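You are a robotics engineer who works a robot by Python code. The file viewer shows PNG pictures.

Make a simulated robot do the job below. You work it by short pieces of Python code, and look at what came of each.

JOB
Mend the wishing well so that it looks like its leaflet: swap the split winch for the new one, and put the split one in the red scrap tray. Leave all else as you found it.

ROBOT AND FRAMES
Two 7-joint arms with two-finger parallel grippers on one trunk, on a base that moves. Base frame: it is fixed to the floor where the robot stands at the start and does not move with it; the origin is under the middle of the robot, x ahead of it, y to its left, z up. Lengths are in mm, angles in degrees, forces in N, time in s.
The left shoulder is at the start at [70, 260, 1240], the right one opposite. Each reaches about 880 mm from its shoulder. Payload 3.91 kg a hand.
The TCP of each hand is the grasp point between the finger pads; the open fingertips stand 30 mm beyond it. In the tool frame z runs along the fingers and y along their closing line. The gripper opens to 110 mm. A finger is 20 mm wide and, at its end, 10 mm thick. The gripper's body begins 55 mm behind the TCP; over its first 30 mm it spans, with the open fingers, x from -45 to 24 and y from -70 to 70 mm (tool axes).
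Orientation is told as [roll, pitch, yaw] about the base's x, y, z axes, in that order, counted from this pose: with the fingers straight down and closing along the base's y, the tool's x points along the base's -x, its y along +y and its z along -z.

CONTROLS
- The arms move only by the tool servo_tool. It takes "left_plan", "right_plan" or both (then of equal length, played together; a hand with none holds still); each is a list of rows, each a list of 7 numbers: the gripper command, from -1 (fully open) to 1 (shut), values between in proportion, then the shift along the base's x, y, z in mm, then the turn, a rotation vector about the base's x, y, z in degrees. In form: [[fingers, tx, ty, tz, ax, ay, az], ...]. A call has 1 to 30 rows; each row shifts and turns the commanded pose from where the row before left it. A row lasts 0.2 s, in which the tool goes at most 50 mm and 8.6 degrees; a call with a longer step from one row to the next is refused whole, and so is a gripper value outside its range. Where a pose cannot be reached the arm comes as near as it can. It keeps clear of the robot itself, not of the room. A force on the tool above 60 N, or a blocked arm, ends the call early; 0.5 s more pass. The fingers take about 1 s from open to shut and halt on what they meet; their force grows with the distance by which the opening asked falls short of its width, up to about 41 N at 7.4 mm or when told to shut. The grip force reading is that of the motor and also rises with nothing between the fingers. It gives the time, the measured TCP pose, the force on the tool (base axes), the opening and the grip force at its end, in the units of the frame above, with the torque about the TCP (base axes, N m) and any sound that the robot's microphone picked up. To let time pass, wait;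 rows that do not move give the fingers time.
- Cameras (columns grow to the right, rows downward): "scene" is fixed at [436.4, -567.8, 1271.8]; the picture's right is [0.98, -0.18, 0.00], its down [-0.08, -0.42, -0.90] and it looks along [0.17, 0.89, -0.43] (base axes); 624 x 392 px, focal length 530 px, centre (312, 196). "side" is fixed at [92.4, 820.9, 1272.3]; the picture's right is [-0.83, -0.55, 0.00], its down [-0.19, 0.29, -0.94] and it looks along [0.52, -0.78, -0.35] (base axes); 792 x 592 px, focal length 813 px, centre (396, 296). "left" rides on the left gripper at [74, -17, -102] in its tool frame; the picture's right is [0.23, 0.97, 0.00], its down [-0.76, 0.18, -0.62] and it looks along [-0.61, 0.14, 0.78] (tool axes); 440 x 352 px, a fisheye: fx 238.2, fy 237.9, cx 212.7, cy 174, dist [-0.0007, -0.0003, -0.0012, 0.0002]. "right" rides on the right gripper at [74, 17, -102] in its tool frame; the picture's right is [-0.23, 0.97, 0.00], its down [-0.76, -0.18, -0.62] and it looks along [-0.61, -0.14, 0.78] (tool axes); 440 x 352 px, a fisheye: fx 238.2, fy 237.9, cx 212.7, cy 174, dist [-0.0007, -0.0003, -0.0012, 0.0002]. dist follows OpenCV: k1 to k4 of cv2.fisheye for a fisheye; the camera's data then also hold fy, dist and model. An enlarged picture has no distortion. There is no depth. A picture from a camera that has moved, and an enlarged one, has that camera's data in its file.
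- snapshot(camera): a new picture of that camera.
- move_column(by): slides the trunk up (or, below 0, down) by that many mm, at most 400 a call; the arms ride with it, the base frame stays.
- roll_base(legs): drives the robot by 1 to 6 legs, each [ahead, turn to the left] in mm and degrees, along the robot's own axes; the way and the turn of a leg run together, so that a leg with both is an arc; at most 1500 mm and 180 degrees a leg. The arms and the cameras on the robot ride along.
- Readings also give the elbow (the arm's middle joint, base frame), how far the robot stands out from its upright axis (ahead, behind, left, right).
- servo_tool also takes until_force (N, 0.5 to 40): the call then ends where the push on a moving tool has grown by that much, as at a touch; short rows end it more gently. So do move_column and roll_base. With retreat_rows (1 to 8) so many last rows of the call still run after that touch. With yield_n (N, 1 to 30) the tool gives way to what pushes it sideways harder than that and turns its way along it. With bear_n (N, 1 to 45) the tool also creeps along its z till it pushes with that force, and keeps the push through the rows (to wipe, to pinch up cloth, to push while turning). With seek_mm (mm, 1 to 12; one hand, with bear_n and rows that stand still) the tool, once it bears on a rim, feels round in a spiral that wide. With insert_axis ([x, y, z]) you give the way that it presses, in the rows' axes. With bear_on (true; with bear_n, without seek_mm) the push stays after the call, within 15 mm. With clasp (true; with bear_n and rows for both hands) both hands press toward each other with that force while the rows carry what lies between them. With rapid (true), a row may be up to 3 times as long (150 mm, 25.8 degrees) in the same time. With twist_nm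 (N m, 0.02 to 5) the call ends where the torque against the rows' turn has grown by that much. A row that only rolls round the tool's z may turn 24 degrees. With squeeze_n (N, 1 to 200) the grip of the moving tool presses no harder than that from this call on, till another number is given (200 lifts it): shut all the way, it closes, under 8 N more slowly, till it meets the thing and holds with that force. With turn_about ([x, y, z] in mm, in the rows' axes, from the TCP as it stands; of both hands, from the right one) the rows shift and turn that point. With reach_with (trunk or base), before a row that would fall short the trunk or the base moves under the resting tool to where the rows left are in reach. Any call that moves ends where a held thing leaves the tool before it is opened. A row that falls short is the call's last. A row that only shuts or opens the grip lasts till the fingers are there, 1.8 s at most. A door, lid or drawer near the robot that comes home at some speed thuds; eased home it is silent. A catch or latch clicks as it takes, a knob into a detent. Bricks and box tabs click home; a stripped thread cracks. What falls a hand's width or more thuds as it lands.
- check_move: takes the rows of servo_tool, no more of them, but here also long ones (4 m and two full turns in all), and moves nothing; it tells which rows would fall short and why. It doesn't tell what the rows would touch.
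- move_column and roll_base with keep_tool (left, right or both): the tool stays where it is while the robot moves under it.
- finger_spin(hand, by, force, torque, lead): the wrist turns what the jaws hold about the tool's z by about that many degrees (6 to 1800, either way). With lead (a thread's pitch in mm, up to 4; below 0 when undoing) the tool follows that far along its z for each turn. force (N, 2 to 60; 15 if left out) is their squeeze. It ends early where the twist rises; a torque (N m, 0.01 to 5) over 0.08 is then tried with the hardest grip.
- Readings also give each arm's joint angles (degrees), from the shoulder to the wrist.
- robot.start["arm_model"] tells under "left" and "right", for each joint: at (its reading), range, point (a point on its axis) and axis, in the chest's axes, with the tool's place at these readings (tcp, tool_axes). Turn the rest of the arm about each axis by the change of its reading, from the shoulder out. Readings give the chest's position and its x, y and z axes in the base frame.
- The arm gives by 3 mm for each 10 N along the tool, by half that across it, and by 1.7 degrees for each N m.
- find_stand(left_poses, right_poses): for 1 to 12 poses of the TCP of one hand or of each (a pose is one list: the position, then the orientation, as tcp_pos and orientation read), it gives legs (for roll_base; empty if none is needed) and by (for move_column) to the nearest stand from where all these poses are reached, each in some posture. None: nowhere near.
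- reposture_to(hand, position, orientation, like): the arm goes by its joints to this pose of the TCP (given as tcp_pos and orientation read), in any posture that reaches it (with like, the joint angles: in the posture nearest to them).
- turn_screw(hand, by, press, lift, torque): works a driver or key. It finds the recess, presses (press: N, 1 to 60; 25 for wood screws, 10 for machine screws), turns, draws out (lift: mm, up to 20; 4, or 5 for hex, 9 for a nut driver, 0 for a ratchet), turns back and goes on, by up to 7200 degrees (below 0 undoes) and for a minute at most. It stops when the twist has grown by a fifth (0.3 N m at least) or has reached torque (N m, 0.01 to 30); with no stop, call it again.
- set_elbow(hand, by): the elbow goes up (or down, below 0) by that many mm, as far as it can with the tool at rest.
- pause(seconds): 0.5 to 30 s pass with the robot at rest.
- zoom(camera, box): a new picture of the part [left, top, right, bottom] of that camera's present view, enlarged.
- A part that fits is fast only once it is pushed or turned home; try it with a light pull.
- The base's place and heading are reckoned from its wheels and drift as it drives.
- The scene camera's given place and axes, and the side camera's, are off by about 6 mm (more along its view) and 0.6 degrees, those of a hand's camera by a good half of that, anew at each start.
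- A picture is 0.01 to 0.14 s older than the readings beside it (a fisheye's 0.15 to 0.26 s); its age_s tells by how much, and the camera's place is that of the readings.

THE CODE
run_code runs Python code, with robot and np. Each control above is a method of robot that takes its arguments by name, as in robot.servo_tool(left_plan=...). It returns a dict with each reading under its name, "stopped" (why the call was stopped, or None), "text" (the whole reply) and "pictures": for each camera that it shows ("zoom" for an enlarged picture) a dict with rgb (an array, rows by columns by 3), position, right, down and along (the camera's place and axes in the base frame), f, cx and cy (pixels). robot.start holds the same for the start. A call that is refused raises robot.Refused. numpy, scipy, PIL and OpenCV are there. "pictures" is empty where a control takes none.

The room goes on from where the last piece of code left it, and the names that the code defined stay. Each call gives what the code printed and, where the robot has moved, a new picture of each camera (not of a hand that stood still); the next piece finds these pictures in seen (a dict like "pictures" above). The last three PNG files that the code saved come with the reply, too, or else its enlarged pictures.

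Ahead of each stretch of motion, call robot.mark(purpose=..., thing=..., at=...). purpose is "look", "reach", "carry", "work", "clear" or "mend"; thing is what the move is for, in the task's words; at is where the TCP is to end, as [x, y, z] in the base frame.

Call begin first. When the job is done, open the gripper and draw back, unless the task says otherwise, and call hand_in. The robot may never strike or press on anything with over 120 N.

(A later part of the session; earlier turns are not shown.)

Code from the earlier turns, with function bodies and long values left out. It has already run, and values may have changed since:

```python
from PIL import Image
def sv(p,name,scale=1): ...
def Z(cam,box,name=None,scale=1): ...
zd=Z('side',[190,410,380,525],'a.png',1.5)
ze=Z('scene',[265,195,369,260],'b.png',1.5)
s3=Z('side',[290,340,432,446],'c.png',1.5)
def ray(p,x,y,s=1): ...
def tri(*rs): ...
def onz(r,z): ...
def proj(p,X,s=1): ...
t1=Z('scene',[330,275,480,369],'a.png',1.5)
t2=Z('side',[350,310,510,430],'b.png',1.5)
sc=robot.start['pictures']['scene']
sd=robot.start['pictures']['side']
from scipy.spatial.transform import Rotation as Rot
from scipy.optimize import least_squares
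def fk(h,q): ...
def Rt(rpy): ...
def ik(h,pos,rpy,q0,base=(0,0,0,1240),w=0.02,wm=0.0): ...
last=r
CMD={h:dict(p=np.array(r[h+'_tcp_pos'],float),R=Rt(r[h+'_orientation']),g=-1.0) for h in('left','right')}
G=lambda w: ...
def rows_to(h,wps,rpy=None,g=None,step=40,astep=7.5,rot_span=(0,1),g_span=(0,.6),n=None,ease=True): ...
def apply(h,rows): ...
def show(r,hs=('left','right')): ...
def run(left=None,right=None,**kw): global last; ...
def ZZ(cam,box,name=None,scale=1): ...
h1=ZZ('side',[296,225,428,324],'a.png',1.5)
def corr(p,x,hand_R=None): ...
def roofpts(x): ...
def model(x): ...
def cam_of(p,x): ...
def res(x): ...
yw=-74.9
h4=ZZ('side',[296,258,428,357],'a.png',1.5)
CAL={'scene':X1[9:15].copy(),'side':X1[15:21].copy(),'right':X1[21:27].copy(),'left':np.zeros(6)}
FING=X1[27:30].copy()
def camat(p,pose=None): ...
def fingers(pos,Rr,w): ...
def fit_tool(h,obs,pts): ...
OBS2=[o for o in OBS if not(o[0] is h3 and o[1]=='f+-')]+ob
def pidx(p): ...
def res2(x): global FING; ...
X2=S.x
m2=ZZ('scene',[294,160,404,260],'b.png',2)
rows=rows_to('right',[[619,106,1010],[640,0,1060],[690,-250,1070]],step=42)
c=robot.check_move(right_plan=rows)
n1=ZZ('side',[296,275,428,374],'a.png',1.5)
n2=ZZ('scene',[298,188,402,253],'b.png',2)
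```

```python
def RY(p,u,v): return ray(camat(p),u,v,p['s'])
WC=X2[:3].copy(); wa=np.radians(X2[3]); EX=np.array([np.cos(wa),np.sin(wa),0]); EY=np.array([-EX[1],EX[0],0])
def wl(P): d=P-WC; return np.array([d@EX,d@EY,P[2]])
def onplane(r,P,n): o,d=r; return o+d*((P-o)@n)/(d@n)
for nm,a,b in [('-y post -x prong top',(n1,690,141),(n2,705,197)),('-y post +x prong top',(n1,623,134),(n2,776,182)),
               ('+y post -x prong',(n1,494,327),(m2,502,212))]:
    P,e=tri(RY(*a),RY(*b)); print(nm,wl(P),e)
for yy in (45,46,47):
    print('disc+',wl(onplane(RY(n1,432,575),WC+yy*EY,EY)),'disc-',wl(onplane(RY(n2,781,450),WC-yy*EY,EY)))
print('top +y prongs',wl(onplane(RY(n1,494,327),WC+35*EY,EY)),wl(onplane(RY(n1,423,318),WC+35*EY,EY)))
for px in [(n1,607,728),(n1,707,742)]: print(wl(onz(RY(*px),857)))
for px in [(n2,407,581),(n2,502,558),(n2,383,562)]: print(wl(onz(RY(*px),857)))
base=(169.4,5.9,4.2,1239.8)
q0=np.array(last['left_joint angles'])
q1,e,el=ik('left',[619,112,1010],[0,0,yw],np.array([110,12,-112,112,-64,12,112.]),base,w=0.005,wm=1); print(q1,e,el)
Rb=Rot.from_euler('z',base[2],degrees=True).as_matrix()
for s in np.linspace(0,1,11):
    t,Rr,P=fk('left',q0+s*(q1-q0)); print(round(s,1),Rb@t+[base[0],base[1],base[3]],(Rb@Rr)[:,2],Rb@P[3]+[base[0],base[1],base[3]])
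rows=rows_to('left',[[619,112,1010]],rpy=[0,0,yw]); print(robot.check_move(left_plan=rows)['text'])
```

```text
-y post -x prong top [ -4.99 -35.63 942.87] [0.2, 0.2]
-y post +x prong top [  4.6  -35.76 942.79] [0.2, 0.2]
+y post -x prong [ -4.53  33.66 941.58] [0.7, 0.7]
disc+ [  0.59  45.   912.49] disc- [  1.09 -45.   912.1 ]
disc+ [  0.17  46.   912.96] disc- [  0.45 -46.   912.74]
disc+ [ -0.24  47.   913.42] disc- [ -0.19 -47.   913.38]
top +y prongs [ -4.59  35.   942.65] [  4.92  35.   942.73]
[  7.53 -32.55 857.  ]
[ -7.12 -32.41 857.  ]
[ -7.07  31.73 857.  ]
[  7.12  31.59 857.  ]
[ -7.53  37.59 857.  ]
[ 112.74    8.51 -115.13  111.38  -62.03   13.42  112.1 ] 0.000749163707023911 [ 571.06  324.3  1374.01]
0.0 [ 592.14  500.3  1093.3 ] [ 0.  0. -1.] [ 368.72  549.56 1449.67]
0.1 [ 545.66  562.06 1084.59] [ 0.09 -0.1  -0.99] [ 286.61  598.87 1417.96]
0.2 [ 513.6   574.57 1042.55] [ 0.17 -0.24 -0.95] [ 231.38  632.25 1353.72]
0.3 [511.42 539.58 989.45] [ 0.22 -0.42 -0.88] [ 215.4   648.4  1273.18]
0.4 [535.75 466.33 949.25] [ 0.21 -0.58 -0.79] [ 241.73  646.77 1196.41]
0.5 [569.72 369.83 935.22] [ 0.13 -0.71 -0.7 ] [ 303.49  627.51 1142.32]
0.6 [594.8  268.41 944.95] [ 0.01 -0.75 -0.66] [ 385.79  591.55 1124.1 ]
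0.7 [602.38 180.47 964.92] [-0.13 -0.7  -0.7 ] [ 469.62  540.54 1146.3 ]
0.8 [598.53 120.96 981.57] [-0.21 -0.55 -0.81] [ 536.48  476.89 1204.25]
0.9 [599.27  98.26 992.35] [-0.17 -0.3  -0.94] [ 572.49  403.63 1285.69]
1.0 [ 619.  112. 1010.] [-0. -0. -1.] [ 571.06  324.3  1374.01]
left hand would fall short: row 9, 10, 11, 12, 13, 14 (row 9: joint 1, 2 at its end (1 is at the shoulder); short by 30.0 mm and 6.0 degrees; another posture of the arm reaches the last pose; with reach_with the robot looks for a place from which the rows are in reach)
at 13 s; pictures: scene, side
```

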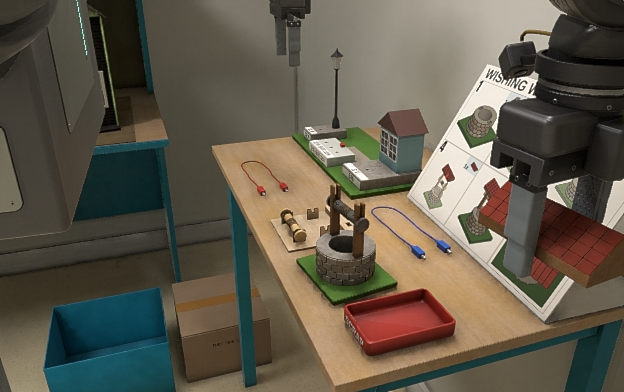

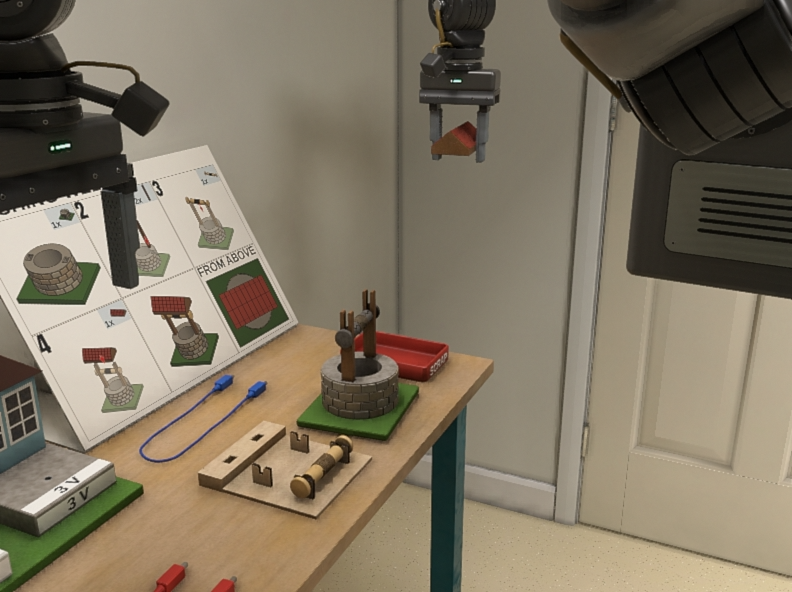

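```python
for tgt in ([615,130,1050],[615,130,1070],[615,130,1100],[610,160,1070]):
    q1,e,el=ik('left',tgt,[0,0,yw],np.array([115,12,-112,112,-62,15,112.]),base,w=0.005,wm=1); print(tgt,q1,round(e,2))
    o=[]
    for s in np.linspace(0,1,11):
        t,Rr,P=fk('left',q0+s*(q1-q0)); t=Rb@t+[base[0],base[1],base[3]]; Rr=Rb@Rr
        lo=min([t+Rr@np.array(v) for v in ([10,65,30],[-10,65,30],[10,-65,30],[-10,-65,30],[95,-17,-90],[-45,70,-55],[-45,-70,-55])],key=lambda v:v[2])
        o.append((int(t[2]),[int(v) for v in lo]))
    print(o)
print('house top',tri(ray(sc,388,110),ray(sd,0,358)))
```

```text
[615, 130, 1050] [ 118.52   11.63 -114.79  114.29  -61.82   18.1   111.95] 0.0
[(1093, [586, 434, 1063]), (1089, [523, 616, 1050]), (1052, [491, 618, 1003]), (1004, [494, 573, 946]), (970, [526, 493, 905]), (962, [570, 393, 893]), (976, [606, 292, 907]), (999, [625, 208, 932]), (1017, [633, 154, 957]), (1029, [647, 137, 981]), (1050, [675, 156, 1019])]
[615, 130, 1070] [ 121.19   11.86 -114.39  114.18  -61.77   20.95  111.87] 0.0
[(1093, [586, 434, 1063]), (1091, [524, 615, 1052]), (1056, [493, 616, 1006]), (1011, [497, 571, 952]), (979, [532, 491, 914]), (974, [576, 391, 905]), (991, [611, 290, 921]), (1015, [629, 206, 949]), (1035, [637, 152, 975]), (1049, [649, 136, 1001]), (1070, [675, 156, 1039])]
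[615, 130, 1100] [ 125.11   12.16 -113.87  113.57  -61.81   25.3   111.4 ] 0.0
[(1093, [586, 434, 1063]), (1093, [525, 614, 1055]), (1061, [496, 614, 1012]), (1020, [503, 568, 960]), (993, [539, 488, 926]), (992, [585, 388, 922]), (1012, [619, 288, 943]), (1040, [636, 205, 973]), (1062, [642, 151, 1002]), (1077, [652, 136, 1029]), (1099, [675, 156, 1069])]
[610, 160, 1070] [ 121.67   16.28 -115.25  117.44  -62.32   19.97  110.18] 0.0
[(1093, [586, 434, 1063]), (1092, [523, 615, 1054]), (1058, [491, 617, 1010]), (1015, [493, 575, 957]), (983, [524, 499, 918]), (976, [567, 404, 908]), (990, [602, 308, 921]), (1012, [622, 228, 947]), (1031, [632, 177, 973]), (1046, [645, 164, 999]), (1069, [670, 186, 1039])]
house top (array([784.84, 448.48, 958.33]), [3.3, 3.3])
at 13 s; pictures: none, as the robot has not moved
```

```python
q1,e,el=ik('left',[616,122,1070],[0,0,yw],np.array([115,12,-112,112,-62,15,112.]),base,w=0.005,wm=1)
robot.mark(purpose='reach',thing='split winch',at=[619,110,930])
try:
    r=robot.reposture_to(hand='left',position=[616,122,1070],orientation=[0,0,yw],like=[float(v) for v in q1]); last=r
    CMD['left']['p']=np.array([616,122,1070.]); CMD['left']['R']=Rt([0,0,yw]); show(r)
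except robot.Refused as ex: print('refused',ex)
```

```text
t 18.8 stopped None
left pos [615.6, 121.6, 1070.0] ori [-0.3, -0.2, -75.1] cmd [ 616.  122. 1070.] F [-0.2, -0.3, -0.3] T [0.0, 0.02, 0.01] w 110.0 gf 0.1 q [120.4, 11.0, -113.0, 113.0, -62.8, 21.2, 111.7]
right pos [691.9, -249.4, 1070.9] ori [-0.2, -0.1, -74.8] cmd [ 690. -250. 1070.] F [0.1, -0.1, -0.9] T [-0.02, -0.02, -0.03] w 55.9 gf 20.1 q [122.2, 37.2, -121.8, 109.5, -71.2, 20.0, -122.5]
at 19 s; pictures: scene, left, side
```

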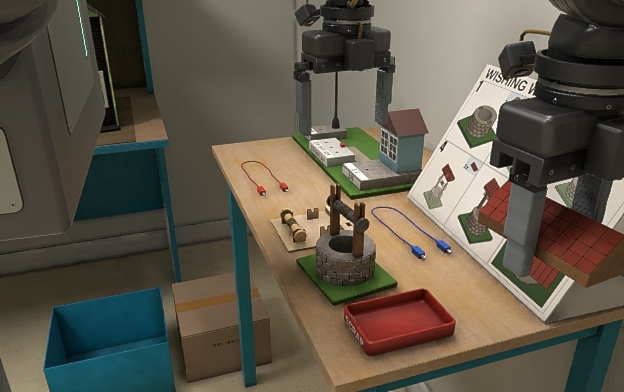

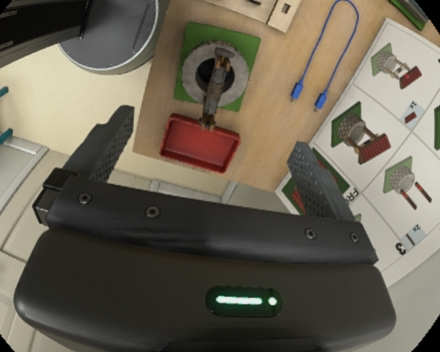

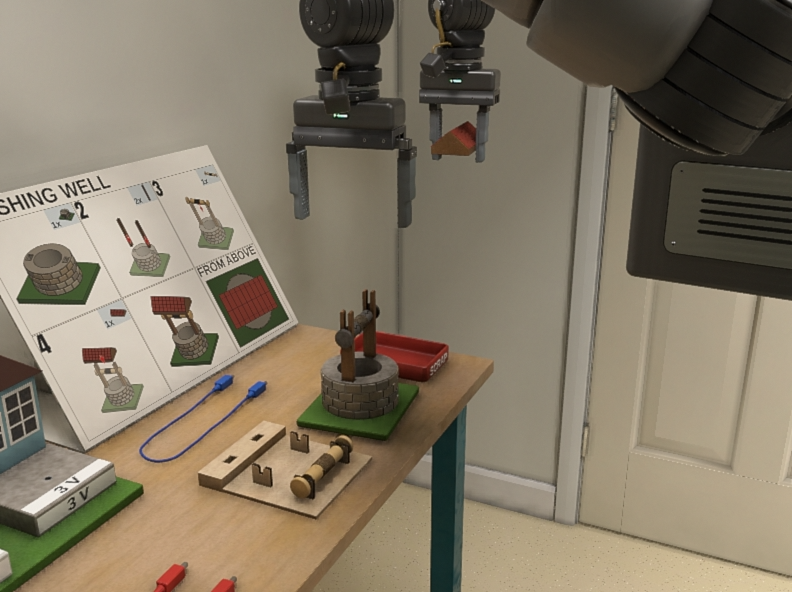

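```python
p1=ZZ('side',[282,150,422,245],'a.png',1.5)
p2=ZZ('scene',[290,85,400,150],'b.png',2)
p3=ZZ('left',[90,10,330,200],'c.png',2.5)
```

```text
at 19 s; pictures: a.png, b.png, c.png
```

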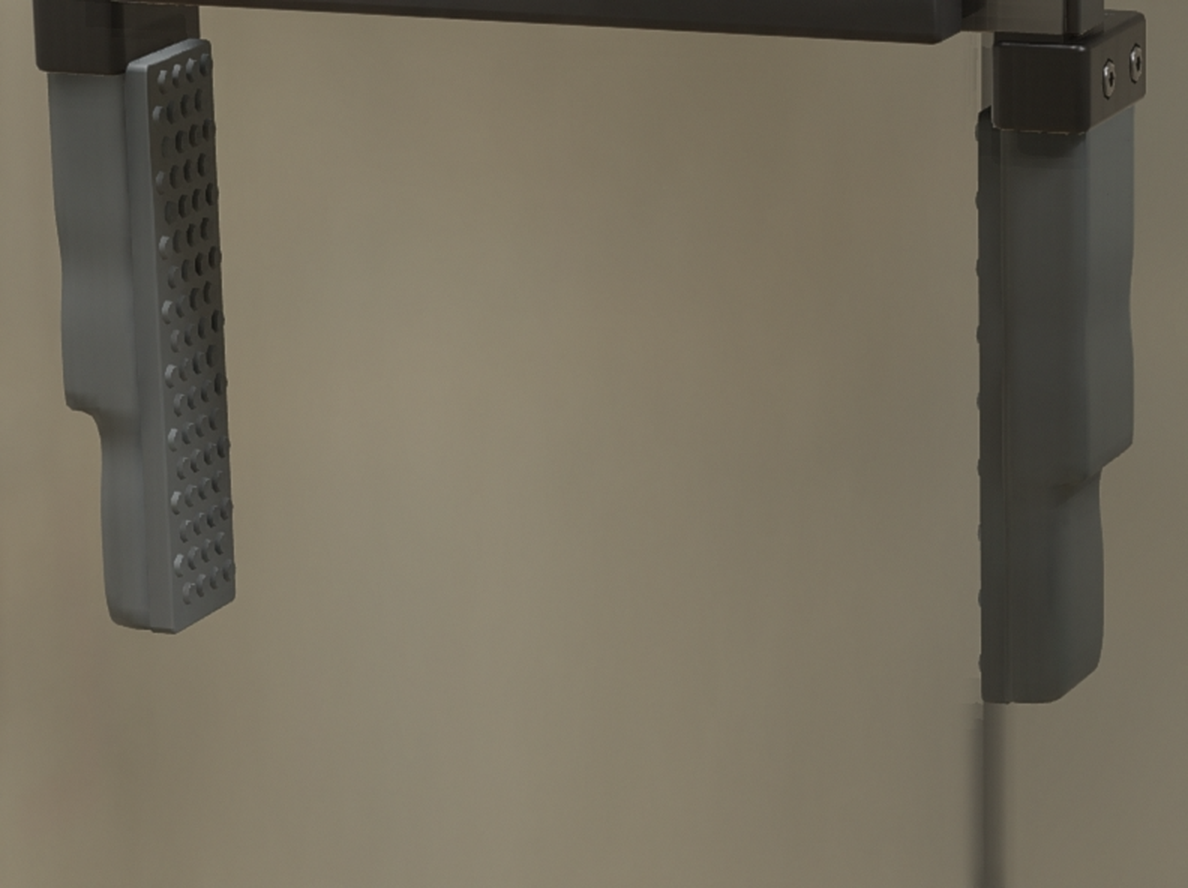

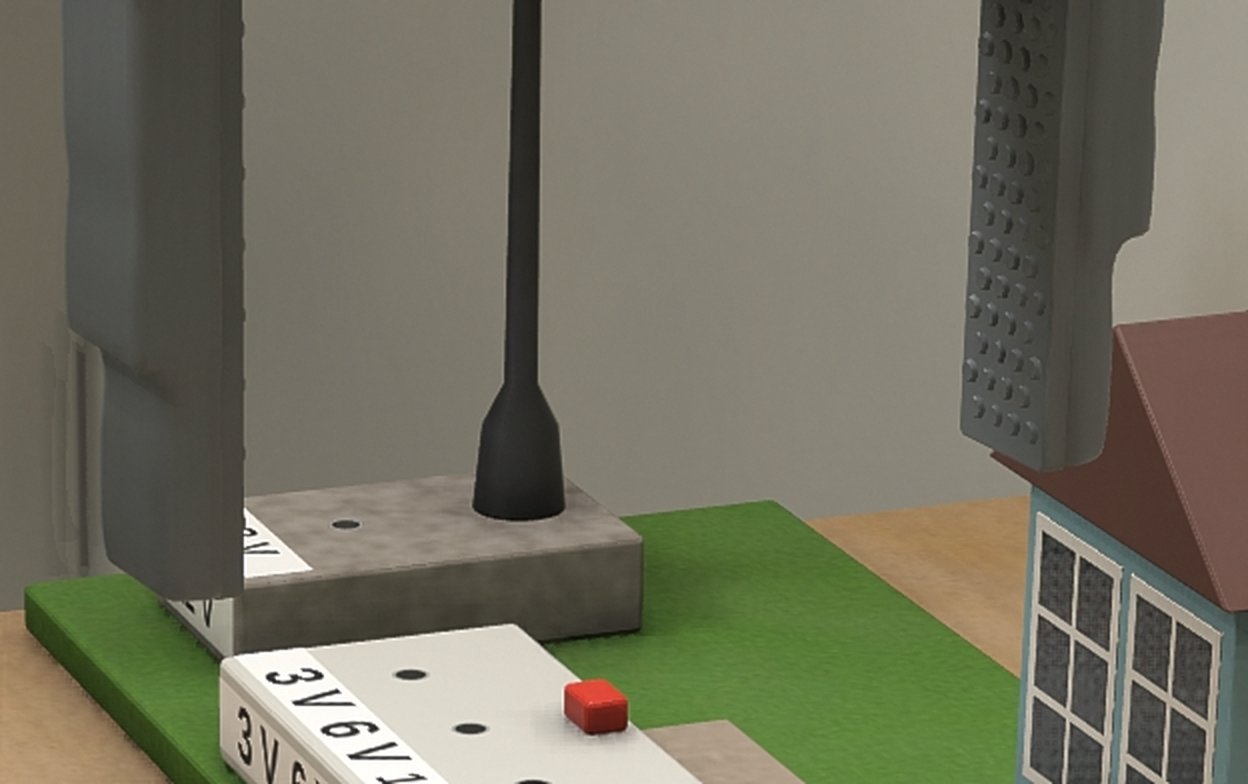

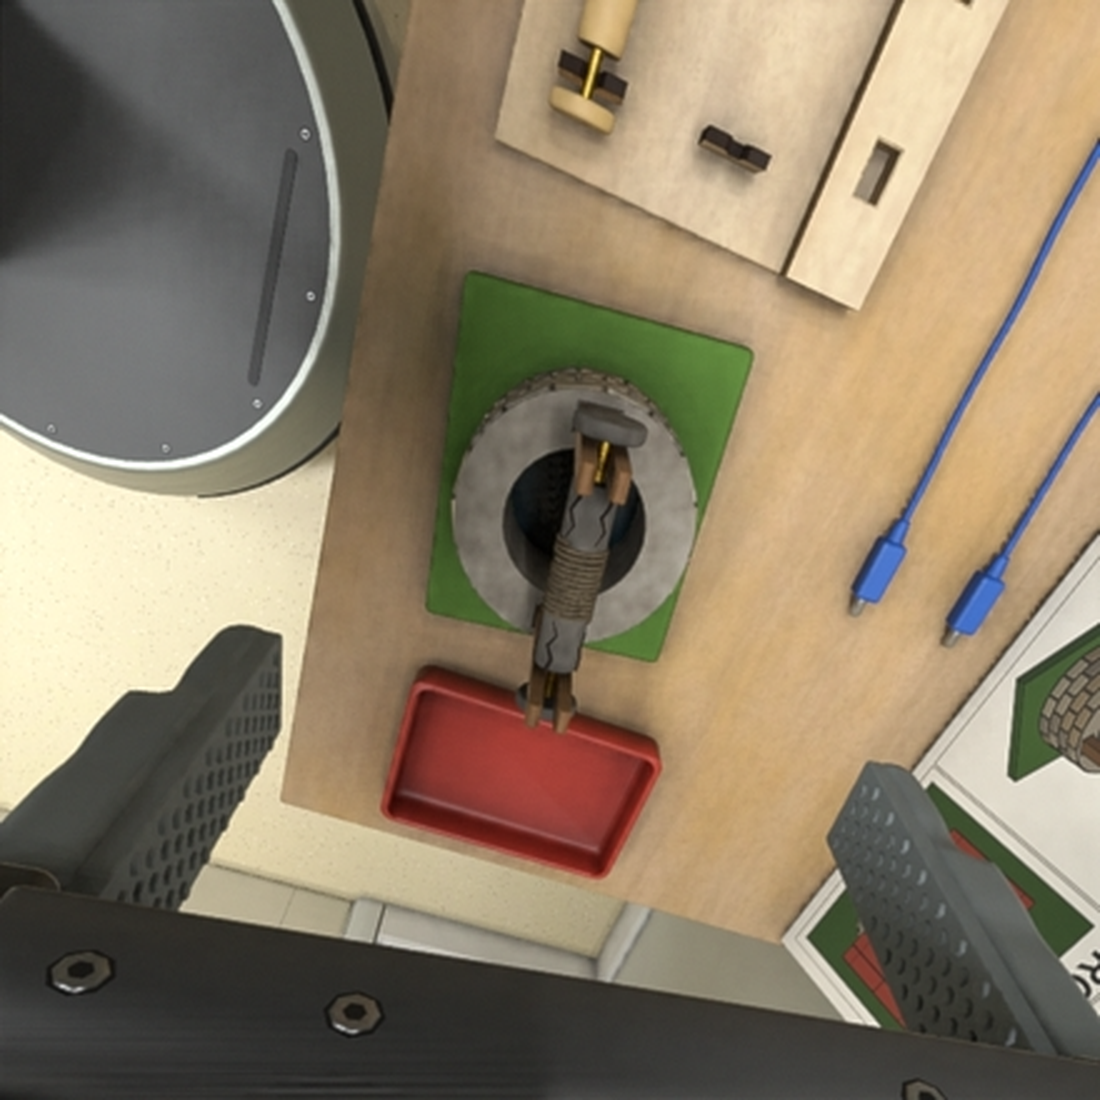

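```python
for z_,c_,s_ in ((zd,'side',1.5),(ze,'scene',1.5),(s3,'side',1.5),(t1,'scene',1.5),(t2,'side',1.5)): z_['cam']=c_; z_['s']=s_
def W(x,y,z): return np.array([WC[0],WC[1],0])+x*EX+y*EY+[0,0,z]
PT={'p--':W(-4.8,-35.2,942.8),'p+-':W(4.7,-35.2,942.8),'p-+':W(-4.6,35,942.7),'p++':W(4.9,35,942.7)}
PT['board--'],e=tri(RY(zd,1139,376),RY(ze,212,505));print(PT['board--'],e)
PT['blk+-']=onz(RY(zd,461,152),tri(RY(zd,599,186),RY(p3,787,274))[0][2]); print(PT['blk+-'])
PT['table']=tri(RY(t2,1066,369),ray(corr(sc,CAL['scene']),334,386))[0]; print(PT['table'])
obL=[(p1,'f++',174,634),(p1,'f+-',235,599),(p1,'f-+',982,702),(p2,'f++',960,431),(p2,'f+-',1041,471),(p2,'f--',242,597),
(p3,'f-+',281,633),(p3,'f--',282,724),(p3,'f++',867,761),(p3,'f+-',827,838),
(p3,'p--',533,721),(p3,'p+-',561,725),(p3,'p-+',584,486),(p3,'p++',618,493),(p3,'board--',496,138),(p3,'table',281,800)]
def fit_left(groups,pts,verbose=True):
    n=len(groups)
    def f(x):
        CAL['left']=x[:6]; o=[]
        for i,(obs,w) in enumerate(groups):
            p0,Rr,_=obs[0][0]['pose']['left']; y=x[6+6*i:12+6*i]
            pose=(p0+y[:3],Rot.from_rotvec(np.radians(y[3:])).as_matrix()@Rr); d=dict(pts); d.update(fingers(*pose,w))
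            for p,k,u,v in obs: o+=list((proj(camat(p,pose),d[k],p['s'])-[u,v])/1.5)
        return np.r_[o,x[:6]/np.array([3.3,3.3,3.3,.33,.33,.33]),x[6:]/np.tile([1.5,1.5,1,.2,.2,.2],n)]
    s=least_squares(f,np.zeros(6+6*n),loss='soft_l1'); r_=f(s.x); j=0; out=[]
    for i,(obs,w) in enumerate(groups):
        for p,k,u,v in obs:
            if np.abs(r_[j:j+2]).max()*1.5>2.2: print(i,p['cam'],k,r_[j:j+2]*1.5)
            j+=2
        p0,Rr,_=obs[0][0]['pose']['left']; y=s.x[6+6*i:12+6*i]; print('pose',i,p0+y[:3],y); out.append((p0+y[:3],Rot.from_rotvec(np.radians(y[3:])).as_matrix()@Rr))
    print('cal',s.x[:6]); return out
o=fit_left([(obL,110)],PT)
```

```text
[542.24 194.8  803.87] [0.0, 0.0]
[678.58 217.   816.8 ]
[ 551.17 -110.58  798.64]
0 side f-+ [6.49 0.74]
0 left f-- [-1.94  2.68]
0 left f++ [ 2.39 -0.36]
0 left p-- [-0.81 -5.4 ]
0 left p+- [-0.05 -3.33]
0 left p++ [0.63 2.3 ]
0 left board-- [-1.3   2.93]
0 left table [-0.01 -2.51]
pose 0 [ 614.92  122.81 1069.99] [-0.68  1.21 -0.01 -0.01 -0.15  0.1 ]
cal [ 2.7  -2.56 -6.28  0.55 -0.97  0.07]
at 19 s; pictures: none, as the robot has not moved
```

```python
LOFF=np.array([-1.0,0.8,0])   # true minus commanded, left hand
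yw=-74.75
tg=W(0,0,935.5)-LOFF
rows=rows_to('left',[tg+[-0.5,2,70],tg+[0,0,35],tg],rpy=[0,0,yw],g=G(34),step=24,g_span=(0,.7))
print(len(rows),tg)
robot.mark(purpose='reach',thing='split winch',at=[float(v) for v in tg])
run(left=rows)
q1_=ZZ('side',[296,265,428,364],'a.png',1.5)
q2_=ZZ('scene',[298,178,402,243],'b.png',2)
q3_=ZZ('left',[130,60,300,230],'c.png',2.5)
```

```text
8 [620.14 109.63 935.5 ]
t 20.8 stopped None
left pos [620.9, 111.1, 934.2] ori [-0.2, 0.0, -74.8] cmd [620.14 109.63 935.5 ] F [-0.2, 0.8, 0.1] T [-0.02, 0.0, 0.0] w 34.0 gf 0.1 q [105.2, 5.8, -121.3, 107.8, -57.4, 6.1, 110.4]
  | left joints allow a turn about the tool's z of: [290.0, -60.0]
at 21 s; pictures: scene, left, side, a.png, b.png, c.png
```

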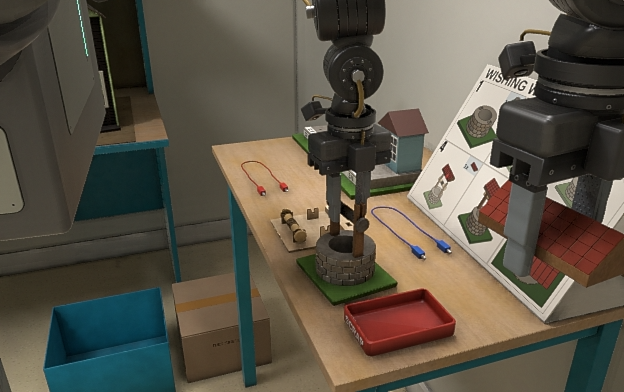

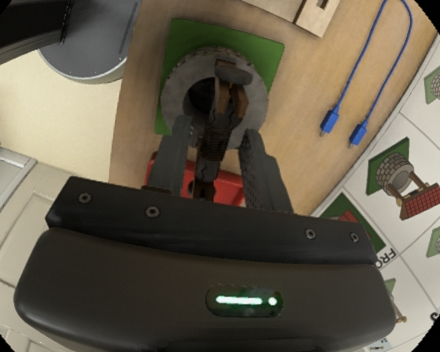

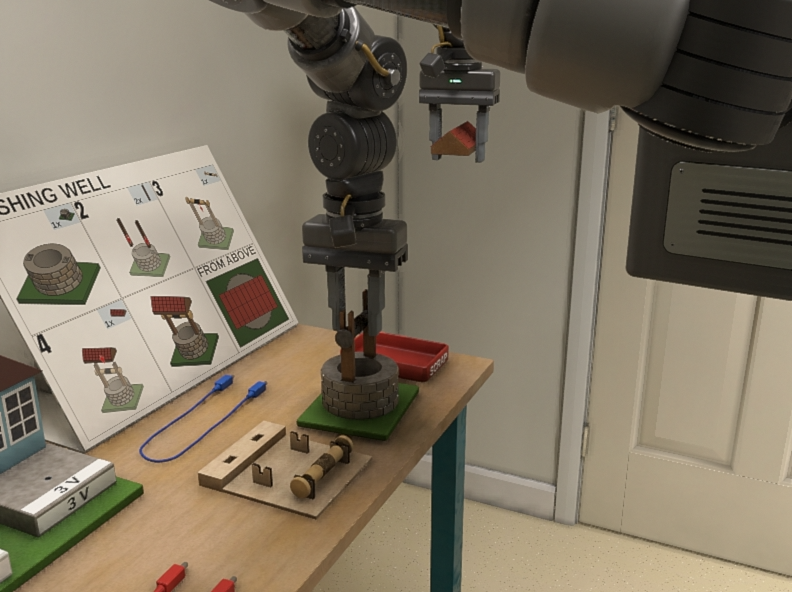

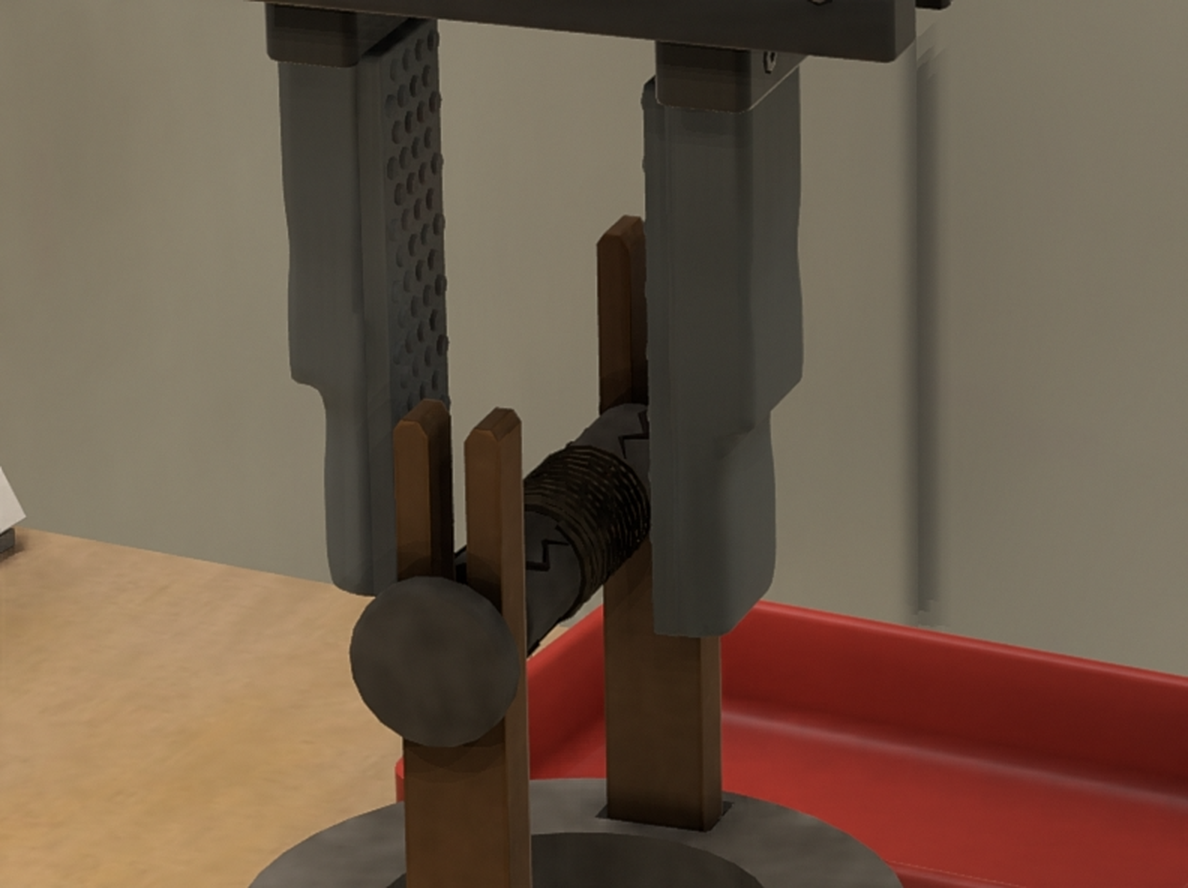

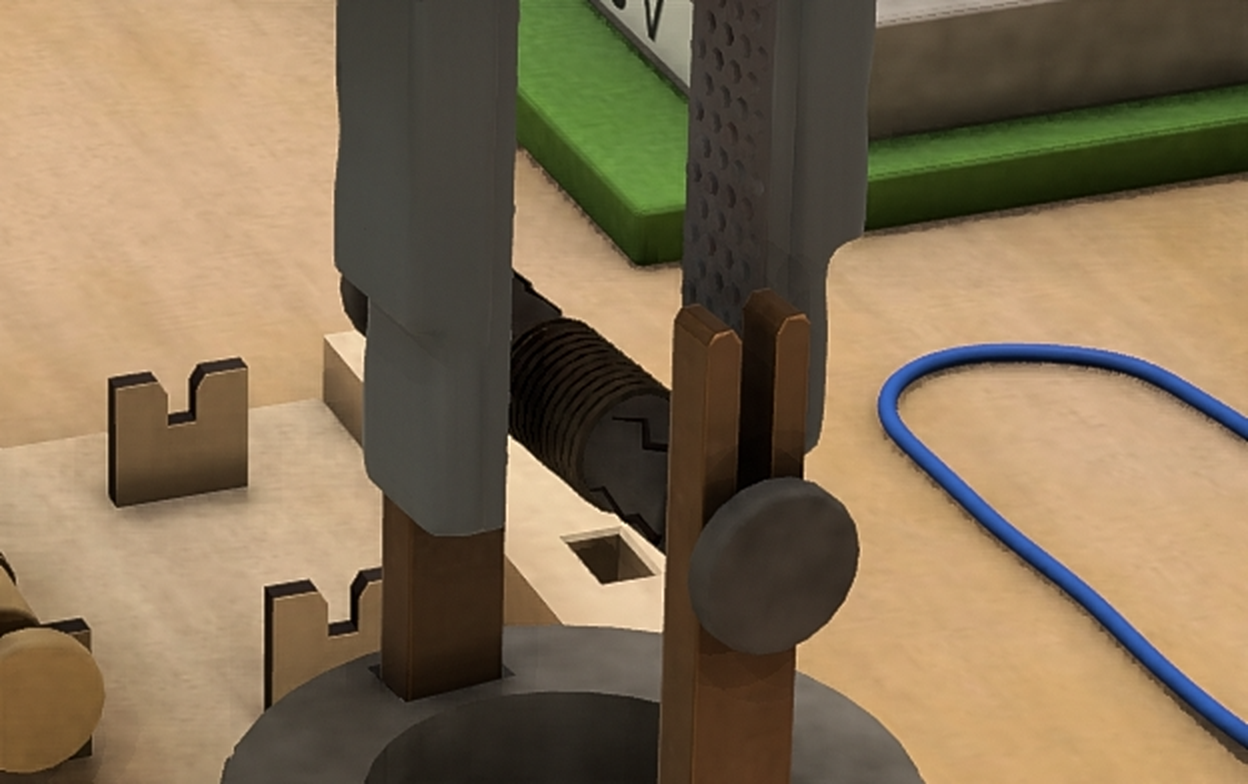

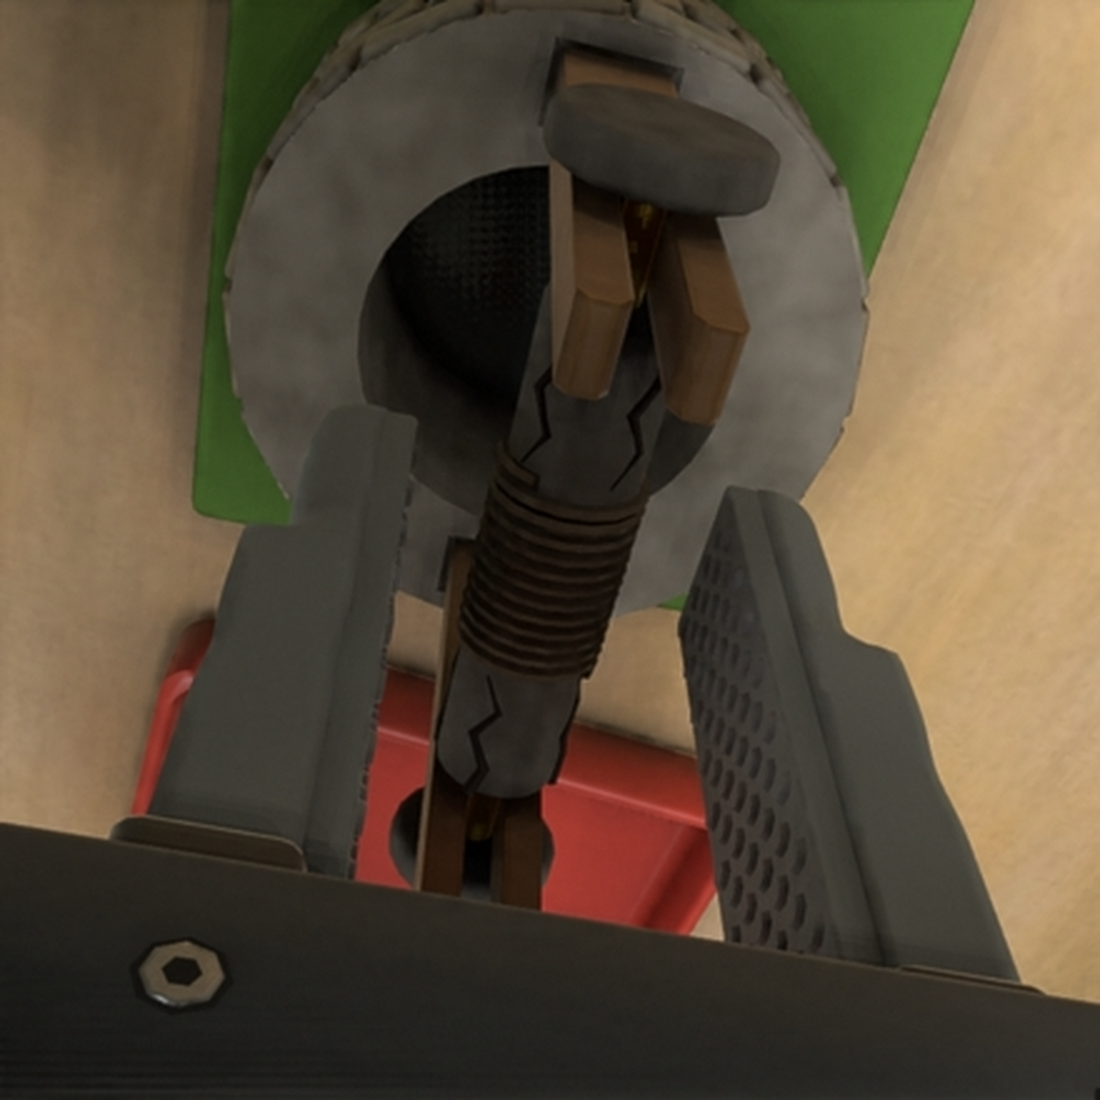

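```python
PT['p-+']=W(-4.6,35,942.7);PT['p++']=W(4.9,35,942.7)
PT['foot-+']=W(-7.2,38,857);PT['foot++']=W(7.2,38,857)
obL2=[(q1_,'f-+',655,635),(q2_,'f--',503,528),(q3_,'f-+',417,416),(q3_,'f++',728,485),(q3_,'f+-',677,629),
(q3_,'p-+',592,352),(q3_,'p++',710,379),(q3_,'foot-+',567,53),(q3_,'foot++',675,79)]
o=fit_left([(obL,110),(obL2,34)],PT)
p,Rr=o[1]; print('winch in tool',Rr.T@(W(0,0,913.3)-p),'tool in well',wl(p))
```

```text
0 side f-+ [7.62 0.32]
0 left f-+ [-7.75  0.08]
0 left f-- [-9.14  4.99]
0 left f++ [0.45 2.53]
0 left f+- [-1.87  3.91]
0 left p-- [-1.99 -3.79]
0 left p++ [-0.37  2.88]
0 left board-- [-0.42  2.81]
pose 0 [ 614.87  122.81 1070.01] [-0.73  1.21  0.01 -0.26 -0.19  0.18]
1 side f-+ [ 6.08 -4.48]
1 left f-+ [ 3.42 -5.46]
1 left f++ [12.37 -4.43]
1 left f+- [12.87 -8.54]
pose 1 [620.71 110.44 934.91] [-0.19 -0.66  0.71  0.22 -0.15 -0.09]
cal [ 2.   -0.7  -5.23  0.85 -0.69  0.17]
winch in tool [ 0.33 -1.52 21.61] tool in well [  1.52  -0.4  934.91]
at 21 s; pictures: none, as the robot has not moved
```

```python
class BA:
    def __init__(s): s.v={}; s.sg={}; s.x0={}; s.obs=[]; s.poses={}
    def var(s,k,v,sg): s.v[k]=np.array(v,float); s.x0[k]=np.array(v,float); s.sg[k]=np.broadcast_to(np.array(sg,float),s.v[k].shape)
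    def pose(s,name,h,p,w,sg=(1.2,1.2,1,.2,.2,.2)): s.poses[name]=(h,p['pose'][h][0],p['pose'][h][1],w); s.var('pose'+name,np.zeros(6),sg)
    def add(s,name,obs): s.obs+=[(name,)+tuple(o) for o in obs]
    def P(s,name):
        h,p0,Rr,w=s.poses[name]; y=s.v['pose'+name]; return p0+y[:3],Rot.from_rotvec(np.radians(y[3:])).as_matrix()@Rr
    def pts(s):
        d=roofpts(s.v['roof']); c=s.v['well']; a=np.radians(c[2]); ex=np.array([np.cos(a),np.sin(a),0]); ey=np.array([-ex[1],ex[0],0]); g=s.v['post']
        Wf=lambda x,y,z: np.array([c[0],c[1],z])+x*ex+y*ey
        for t,m in((1,'+'),(-1,'-')):
            for u,n in((1,'+'),(-1,'-')):
                d['p'+m+n]=Wf(t*g[0],u*g[1],g[2]); d['foot'+m+n]=Wf(t*g[3],u*(g[1]+g[4]),g[5]); d['fin'+m+n]=Wf(t*g[3],u*(g[1]-g[4]),g[5])
        for k in s.v:
            if k.startswith('pt_'): d[k[3:]]=s.v[k]
        return d
    def res(s,x):
        global FING
        j=0
        for k in s.v: n=s.v[k].size; s.v[k]=x[j:j+n]; j+=n
        for c in CAL: CAL[c]=s.v[c]
        FING=s.v['fing']; d=s.pts(); o=[]
        PP={n:s.P(n) for n in s.poses}; FF={n:fingers(*PP[n],s.poses[n][3]) for n in s.poses}
        for name,p,k,u,v in s.obs:
            X=FF[name][k] if (k[0]=='f' and k[1] in'+-') else d[k]
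            o.append((proj(camat(p,PP.get(name)),X,p['s'])-[u,v])/1.8)
        return np.concatenate(o+[(s.v[k]-s.x0[k])/s.sg[k] for k in s.v])
    def solve(s,th=3):
        r=least_squares(s.res,np.concatenate([s.v[k] for k in s.v]),loss='soft_l1',f_scale=1.5); f=s.res(r.x)
        for i,(name,p,k,u,v) in enumerate(s.obs):
            if np.abs(f[2*i:2*i+2]).max()*1.8>th: print(' res',name,p['cam'],k,f[2*i:2*i+2]*1.8)
B=BA()
for c in('scene','side'): B.var(c,np.zeros(6),[6,6,6,.6,.6,.6])
for c in('right','left'): B.var(c,np.zeros(6),[3.5,3.5,3.5,.35,.35,.35])
B.var('fing',[10,.5,30],.6); B.var('roof',X2[:9],50); B.var('well',[WC[0],WC[1],15.2],20); B.var('post',[4.75,35,942.7,7.2,3,857],[.3,2,5,.5,.5,5])
B.var('pt_board--',PT['board--'],50); B.var('pt_table',PT['table'],50)
B.pose('R0','right',h1,84);B.pose('R1','right',h4,66);B.pose('L0','left',p1,110);B.pose('L1','left',q1_,34)
for o_ in OBS2: B.add({None:None,0:'R0',1:'R1'}[pidx(o_[0])],[o_])
B.add('L0',obL);B.add('L1',obL2)
B.add(None,[(n1,'p--',690,141),(n1,'p+-',623,134),(n1,'p-+',494,327),(n1,'p++',423,318),(n2,'p--',705,197),(n2,'p+-',776,182),
 (n1,'fin+-',607,728),(n1,'fin--',707,742),(n2,'fin-+',407,581),(n2,'fin++',502,558),(n2,'foot-+',383,562),(s3,'foot-+',533,356),(s3,'foot++',432,343),
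 (zd,'board--',1139,376),(ze,'board--',212,505),(t2,'table',1066,369)])
B.solve()
for k in B.v: print(k,B.v[k])
def setwell():
    global WC,EX,EY
    c=B.v['well']; WC=np.array([c[0],c[1],0]); a=np.radians(c[2]); EX=np.array([np.cos(a),np.sin(a),0]); EY=np.array([-EX[1],EX[0],0])
setwell(); p,Rr=B.P('L1'); print('winch in tool',Rr.T@(W(0,0,913.3)-p),'tool in well',wl(p))
```

```text
res R0 right r- [-2.85  3.11]
 res R0 right e-+ [-4.87 -0.36]
 res R1 scene f-- [6.56 3.81]
 res R1 right e-+ [ 3.25 -0.15]
 res R1 right f++ [ 3.22 -0.52]
 res L0 side f-+ [ 3.83 -0.41]
 res L0 left f-+ [-3.43  1.21]
 res L0 left f-- [-5.41  4.68]
 res L0 left f++ [-1.73  3.6 ]
 res L0 left f+- [-3.43  3.86]
 res L1 left f-+ [ 7.65 -3.29]
 res L1 left f++ [10.83 -2.79]
 res L1 left f+- [11.88 -8.91]
scene [ 2.12 -3.73 -0.06  0.26  0.22 -0.16]
side [ 0.64 -1.64  0.25  0.12 -0.2   0.09]
right [-2.9  -1.94  3.52  0.34 -0.06 -0.09]
left [ 2.18 -0.98 -6.13  0.91 -0.57  0.05]
fing [ 9.6   1.1  30.02]
roof [619.3  110.06 967.72  15.26  53.62  28.83  23.55  34.22  27.83]
well [619.17 110.08  15.26]
post [  4.76  35.86 942.63   7.21   3.16 856.53]
pt_board-- [541.58 195.47 804.04]
pt_table [ 551.19 -110.56  799.15]
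poseR0 [ 0.35  0.29 -0.3   0.05 -0.02  0.17]
poseR1 [-0.17 -0.54  0.08 -0.09  0.13 -0.24]
poseL0 [-0.08  0.85 -0.13 -0.26 -0.12  0.09]
poseL1 [-0.2  -0.34  0.37  0.22 -0.27 -0.09]
winch in tool [-0.31 -1.7  21.26] tool in well [  1.65   0.25 934.57]
at 21 s; pictures: none, as the robot has not moved
```

```python
pl=robot.snapshot(camera='left')['pictures']['left']
def projfish(p,X):
    d=np.array(X)-p['position']; x,y,z=d@p['right'],d@p['down'],d@p['along']; r_=np.hypot(x,y); th=np.arctan2(r_,z); k=p['dist']
    td=th*(1+k[0]*th**2+k[1]*th**4+k[2]*th**6+k[3]*th**8); return np.array([p['f']*td*x/r_+p['cx'],p['fy']*td*y/r_+p['cy']])
for z_ in (p3,q3_): print({k:z_[k] for k in('f','cx','cy','position','right','down','along')}, np.array(z_['right'])@z_['along'],np.linalg.norm(z_['along']))
for k,(u,v) in {'f-+':(417,416),'f++':(728,485),'f+-':(677,629)}.items():
    o_,d_=ray(q3_,u,v,2.5); print(k,projfish(pl,o_+100*d_))
Image.fromarray(pl['rgb']).crop((160,90,280,190)).resize((1200,1000),Image.BICUBIC).save('a.png')
old=B.sg['left']; B.sg['left']=np.array([15,15,15,3,3,3.]); B.solve(); 
for k in ('left','fing','poseL0','poseL1'): print(k,B.v[k])
setwell(); p,Rr=B.P('L1'); print('winch in tool',Rr.T@(W(0,0,913.3)-p),'tool in well',wl(p))
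```

```text
{'f': 324.3, 'cx': 226.0, 'cy': 351.5, 'position': array([ 581.2,  189.6, 1171.5]), 'right': array([ 0.88,  0.47, -0.  ]), 'down': array([ 0.37, -0.69,  0.62]), 'along': array([ 0.29, -0.55, -0.78])} 4.4380000000017454e-05 1.0000530835910661
{'f': 541.2, 'cx': 213.3, 'cy': 299.9, 'position': array([ 585.1,  177.6, 1037.1]), 'right': array([ 0.88,  0.47, -0.  ]), 'down': array([ 0.37, -0.69,  0.62]), 'along': array([ 0.29, -0.55, -0.78])} 1.2969999999979832e-05 0.9999999649999993
f-+ [192.69 116.6 ]
f++ [246.34 128.33]
f+- [237.85 152.9 ]
 res R0 right r- [-2.83  3.34]
 res R0 right e-+ [-4.87 -0.41]
 res R1 scene f-- [6.46 3.69]
 res R1 right e-+ [ 3.28 -0.19]
 res R1 right f++ [ 3.19 -0.48]
 res L0 side f-+ [ 3.6  -0.07]
 res L0 left f-- [-4.78  4.56]
 res L0 left f++ [-2.1   3.61]
 res L0 left f+- [-3.82  3.75]
 res L1 left f-+ [ 7.51 -3.3 ]
 res L1 left f++ [10.55 -2.78]
 res L1 left f+- [11.66 -9.12]
left [ 2.8  -0.73 -6.33  1.   -0.76  0.09]
fing [ 9.62  1.13 29.92]
poseL0 [-0.05  0.89 -0.1  -0.13 -0.12  0.08]
poseL1 [-0.24 -0.42  0.38  0.34 -0.33 -0.07]
winch in tool [-0.27 -1.66 21.27] tool in well [  1.58   0.18 934.58]
at 21 s; pictures: a.png
```

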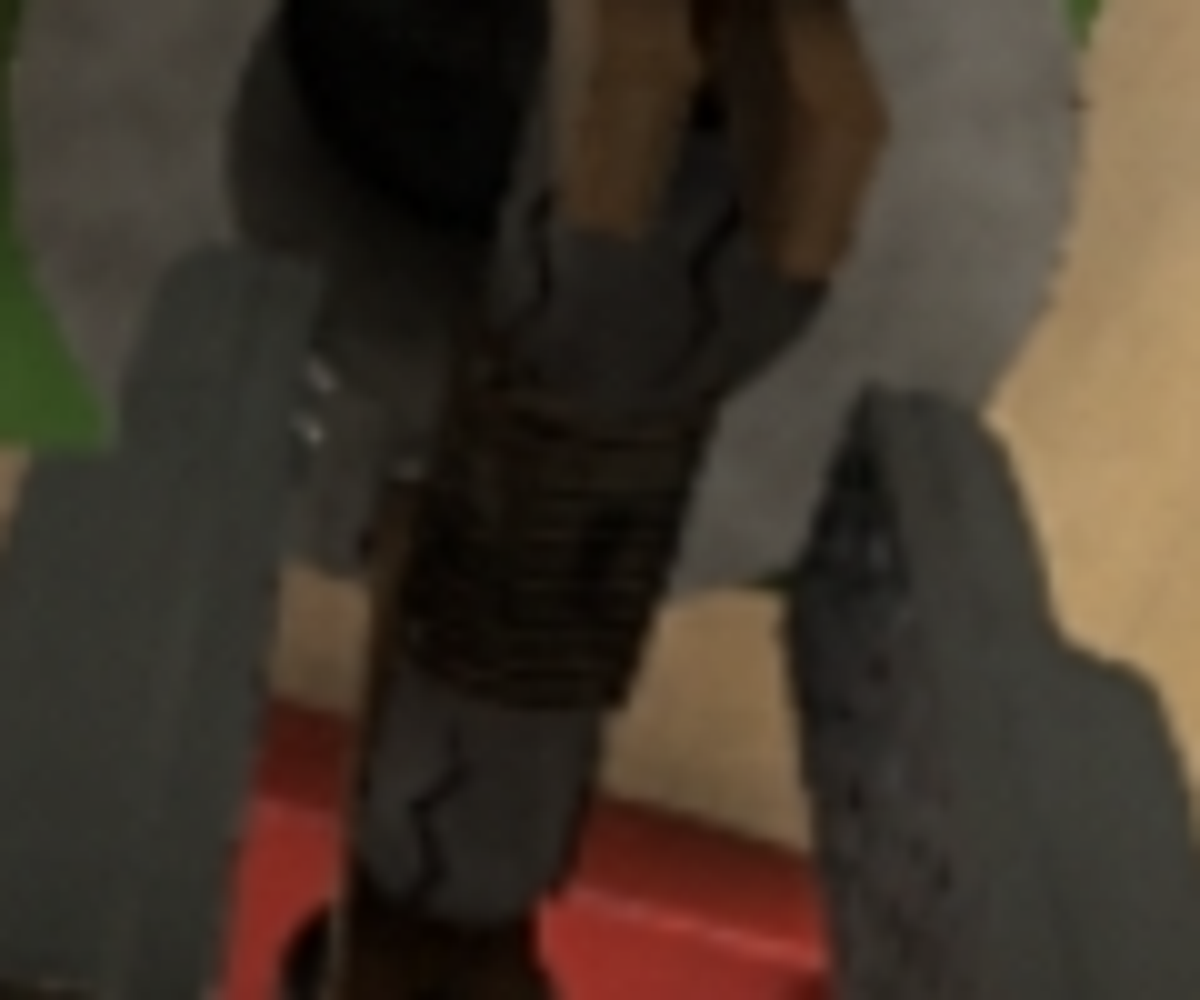

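```python
def xat(p,u,v,y): return wl(onplane(RY(p,u,v),W(0,y,0),EY))
a=xat(q1_,327,540,8.5);b=xat(q1_,775,545,-8.5);print('side fingers',a,b,(a[0]+b[0])/2)
a=xat(q1_,289,340,9);b=xat(q1_,802,345,-9);print('side fingers up',a,b,(a[0]+b[0])/2)
a=xat(q2_,365,440,8.5);b=xat(q2_,823,420,-8.5);print('scene fingers',a,b,(a[0]+b[0])/2)
a=xat(q2_,336,240,9);b=xat(q2_,865,210,-9);print('scene fingers up',a,b,(a[0]+b[0])/2)
a=xat(q1_,398,540,39);b=xat(q1_,720,700,-39);print('side posts',a,b,(a[0]+b[0])/2)
a=xat(q2_,384,520,39);b=xat(q2_,804,440,-39);print('scene posts',a,b,(a[0]+b[0])/2)
```

```text
side fingers [ 30.1    8.5  911.19] [-26.04  -8.5  910.91] 2.0318709494516476
side fingers up [ 34.3    9.   938.86] [-29.85  -9.   939.1 ] 2.2252056953492954
scene fingers [-26.46   8.5  910.97] [ 29.37  -8.5  908.79] 1.4551094028061247
scene fingers up [-30.45   9.   939.03] [ 33.81  -9.   937.13] 1.679901481181112
side posts [  7.31  39.   925.93] [ -7.02 -39.   873.7 ] 0.14585194601630125
scene posts [ -7.42  39.   880.76] [  7.44 -39.   925.08] 0.009561476167959437
at 21 s; pictures: none, as the robot has not moved
```

```python
d=-1.6*EX
robot.mark(purpose='reach',thing='split winch',at=[619.2,110.1,935])
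run(left=[[G(28),float(d[0]),float(d[1]),0,0,0,0],[1,0,0,0,0,0,0]],squeeze_n=14)
u1=ZZ('side',[296,265,428,364],'a.png',1.5)
u2=ZZ('scene',[298,178,402,243],'b.png',2)
u3=ZZ('left',[130,60,300,230],'c.png',2.5)
```

```text
t 23.0 stopped None
left pos [617.8, 109.0, 936.2] ori [-0.3, 0.0, -74.8] cmd [618.6  109.21 935.5 ] F [-0.2, 0.0, -0.1] T [0.01, 0.0, 0.02] w 13.8 gf 11.6 q [105.2, 5.7, -121.0, 108.1, -57.6, 6.0, 110.8]
  | left joints allow a turn about the tool's z of: [290.0, -60.0]
at 23 s; pictures: scene, left, side, a.png, b.png, c.png
```

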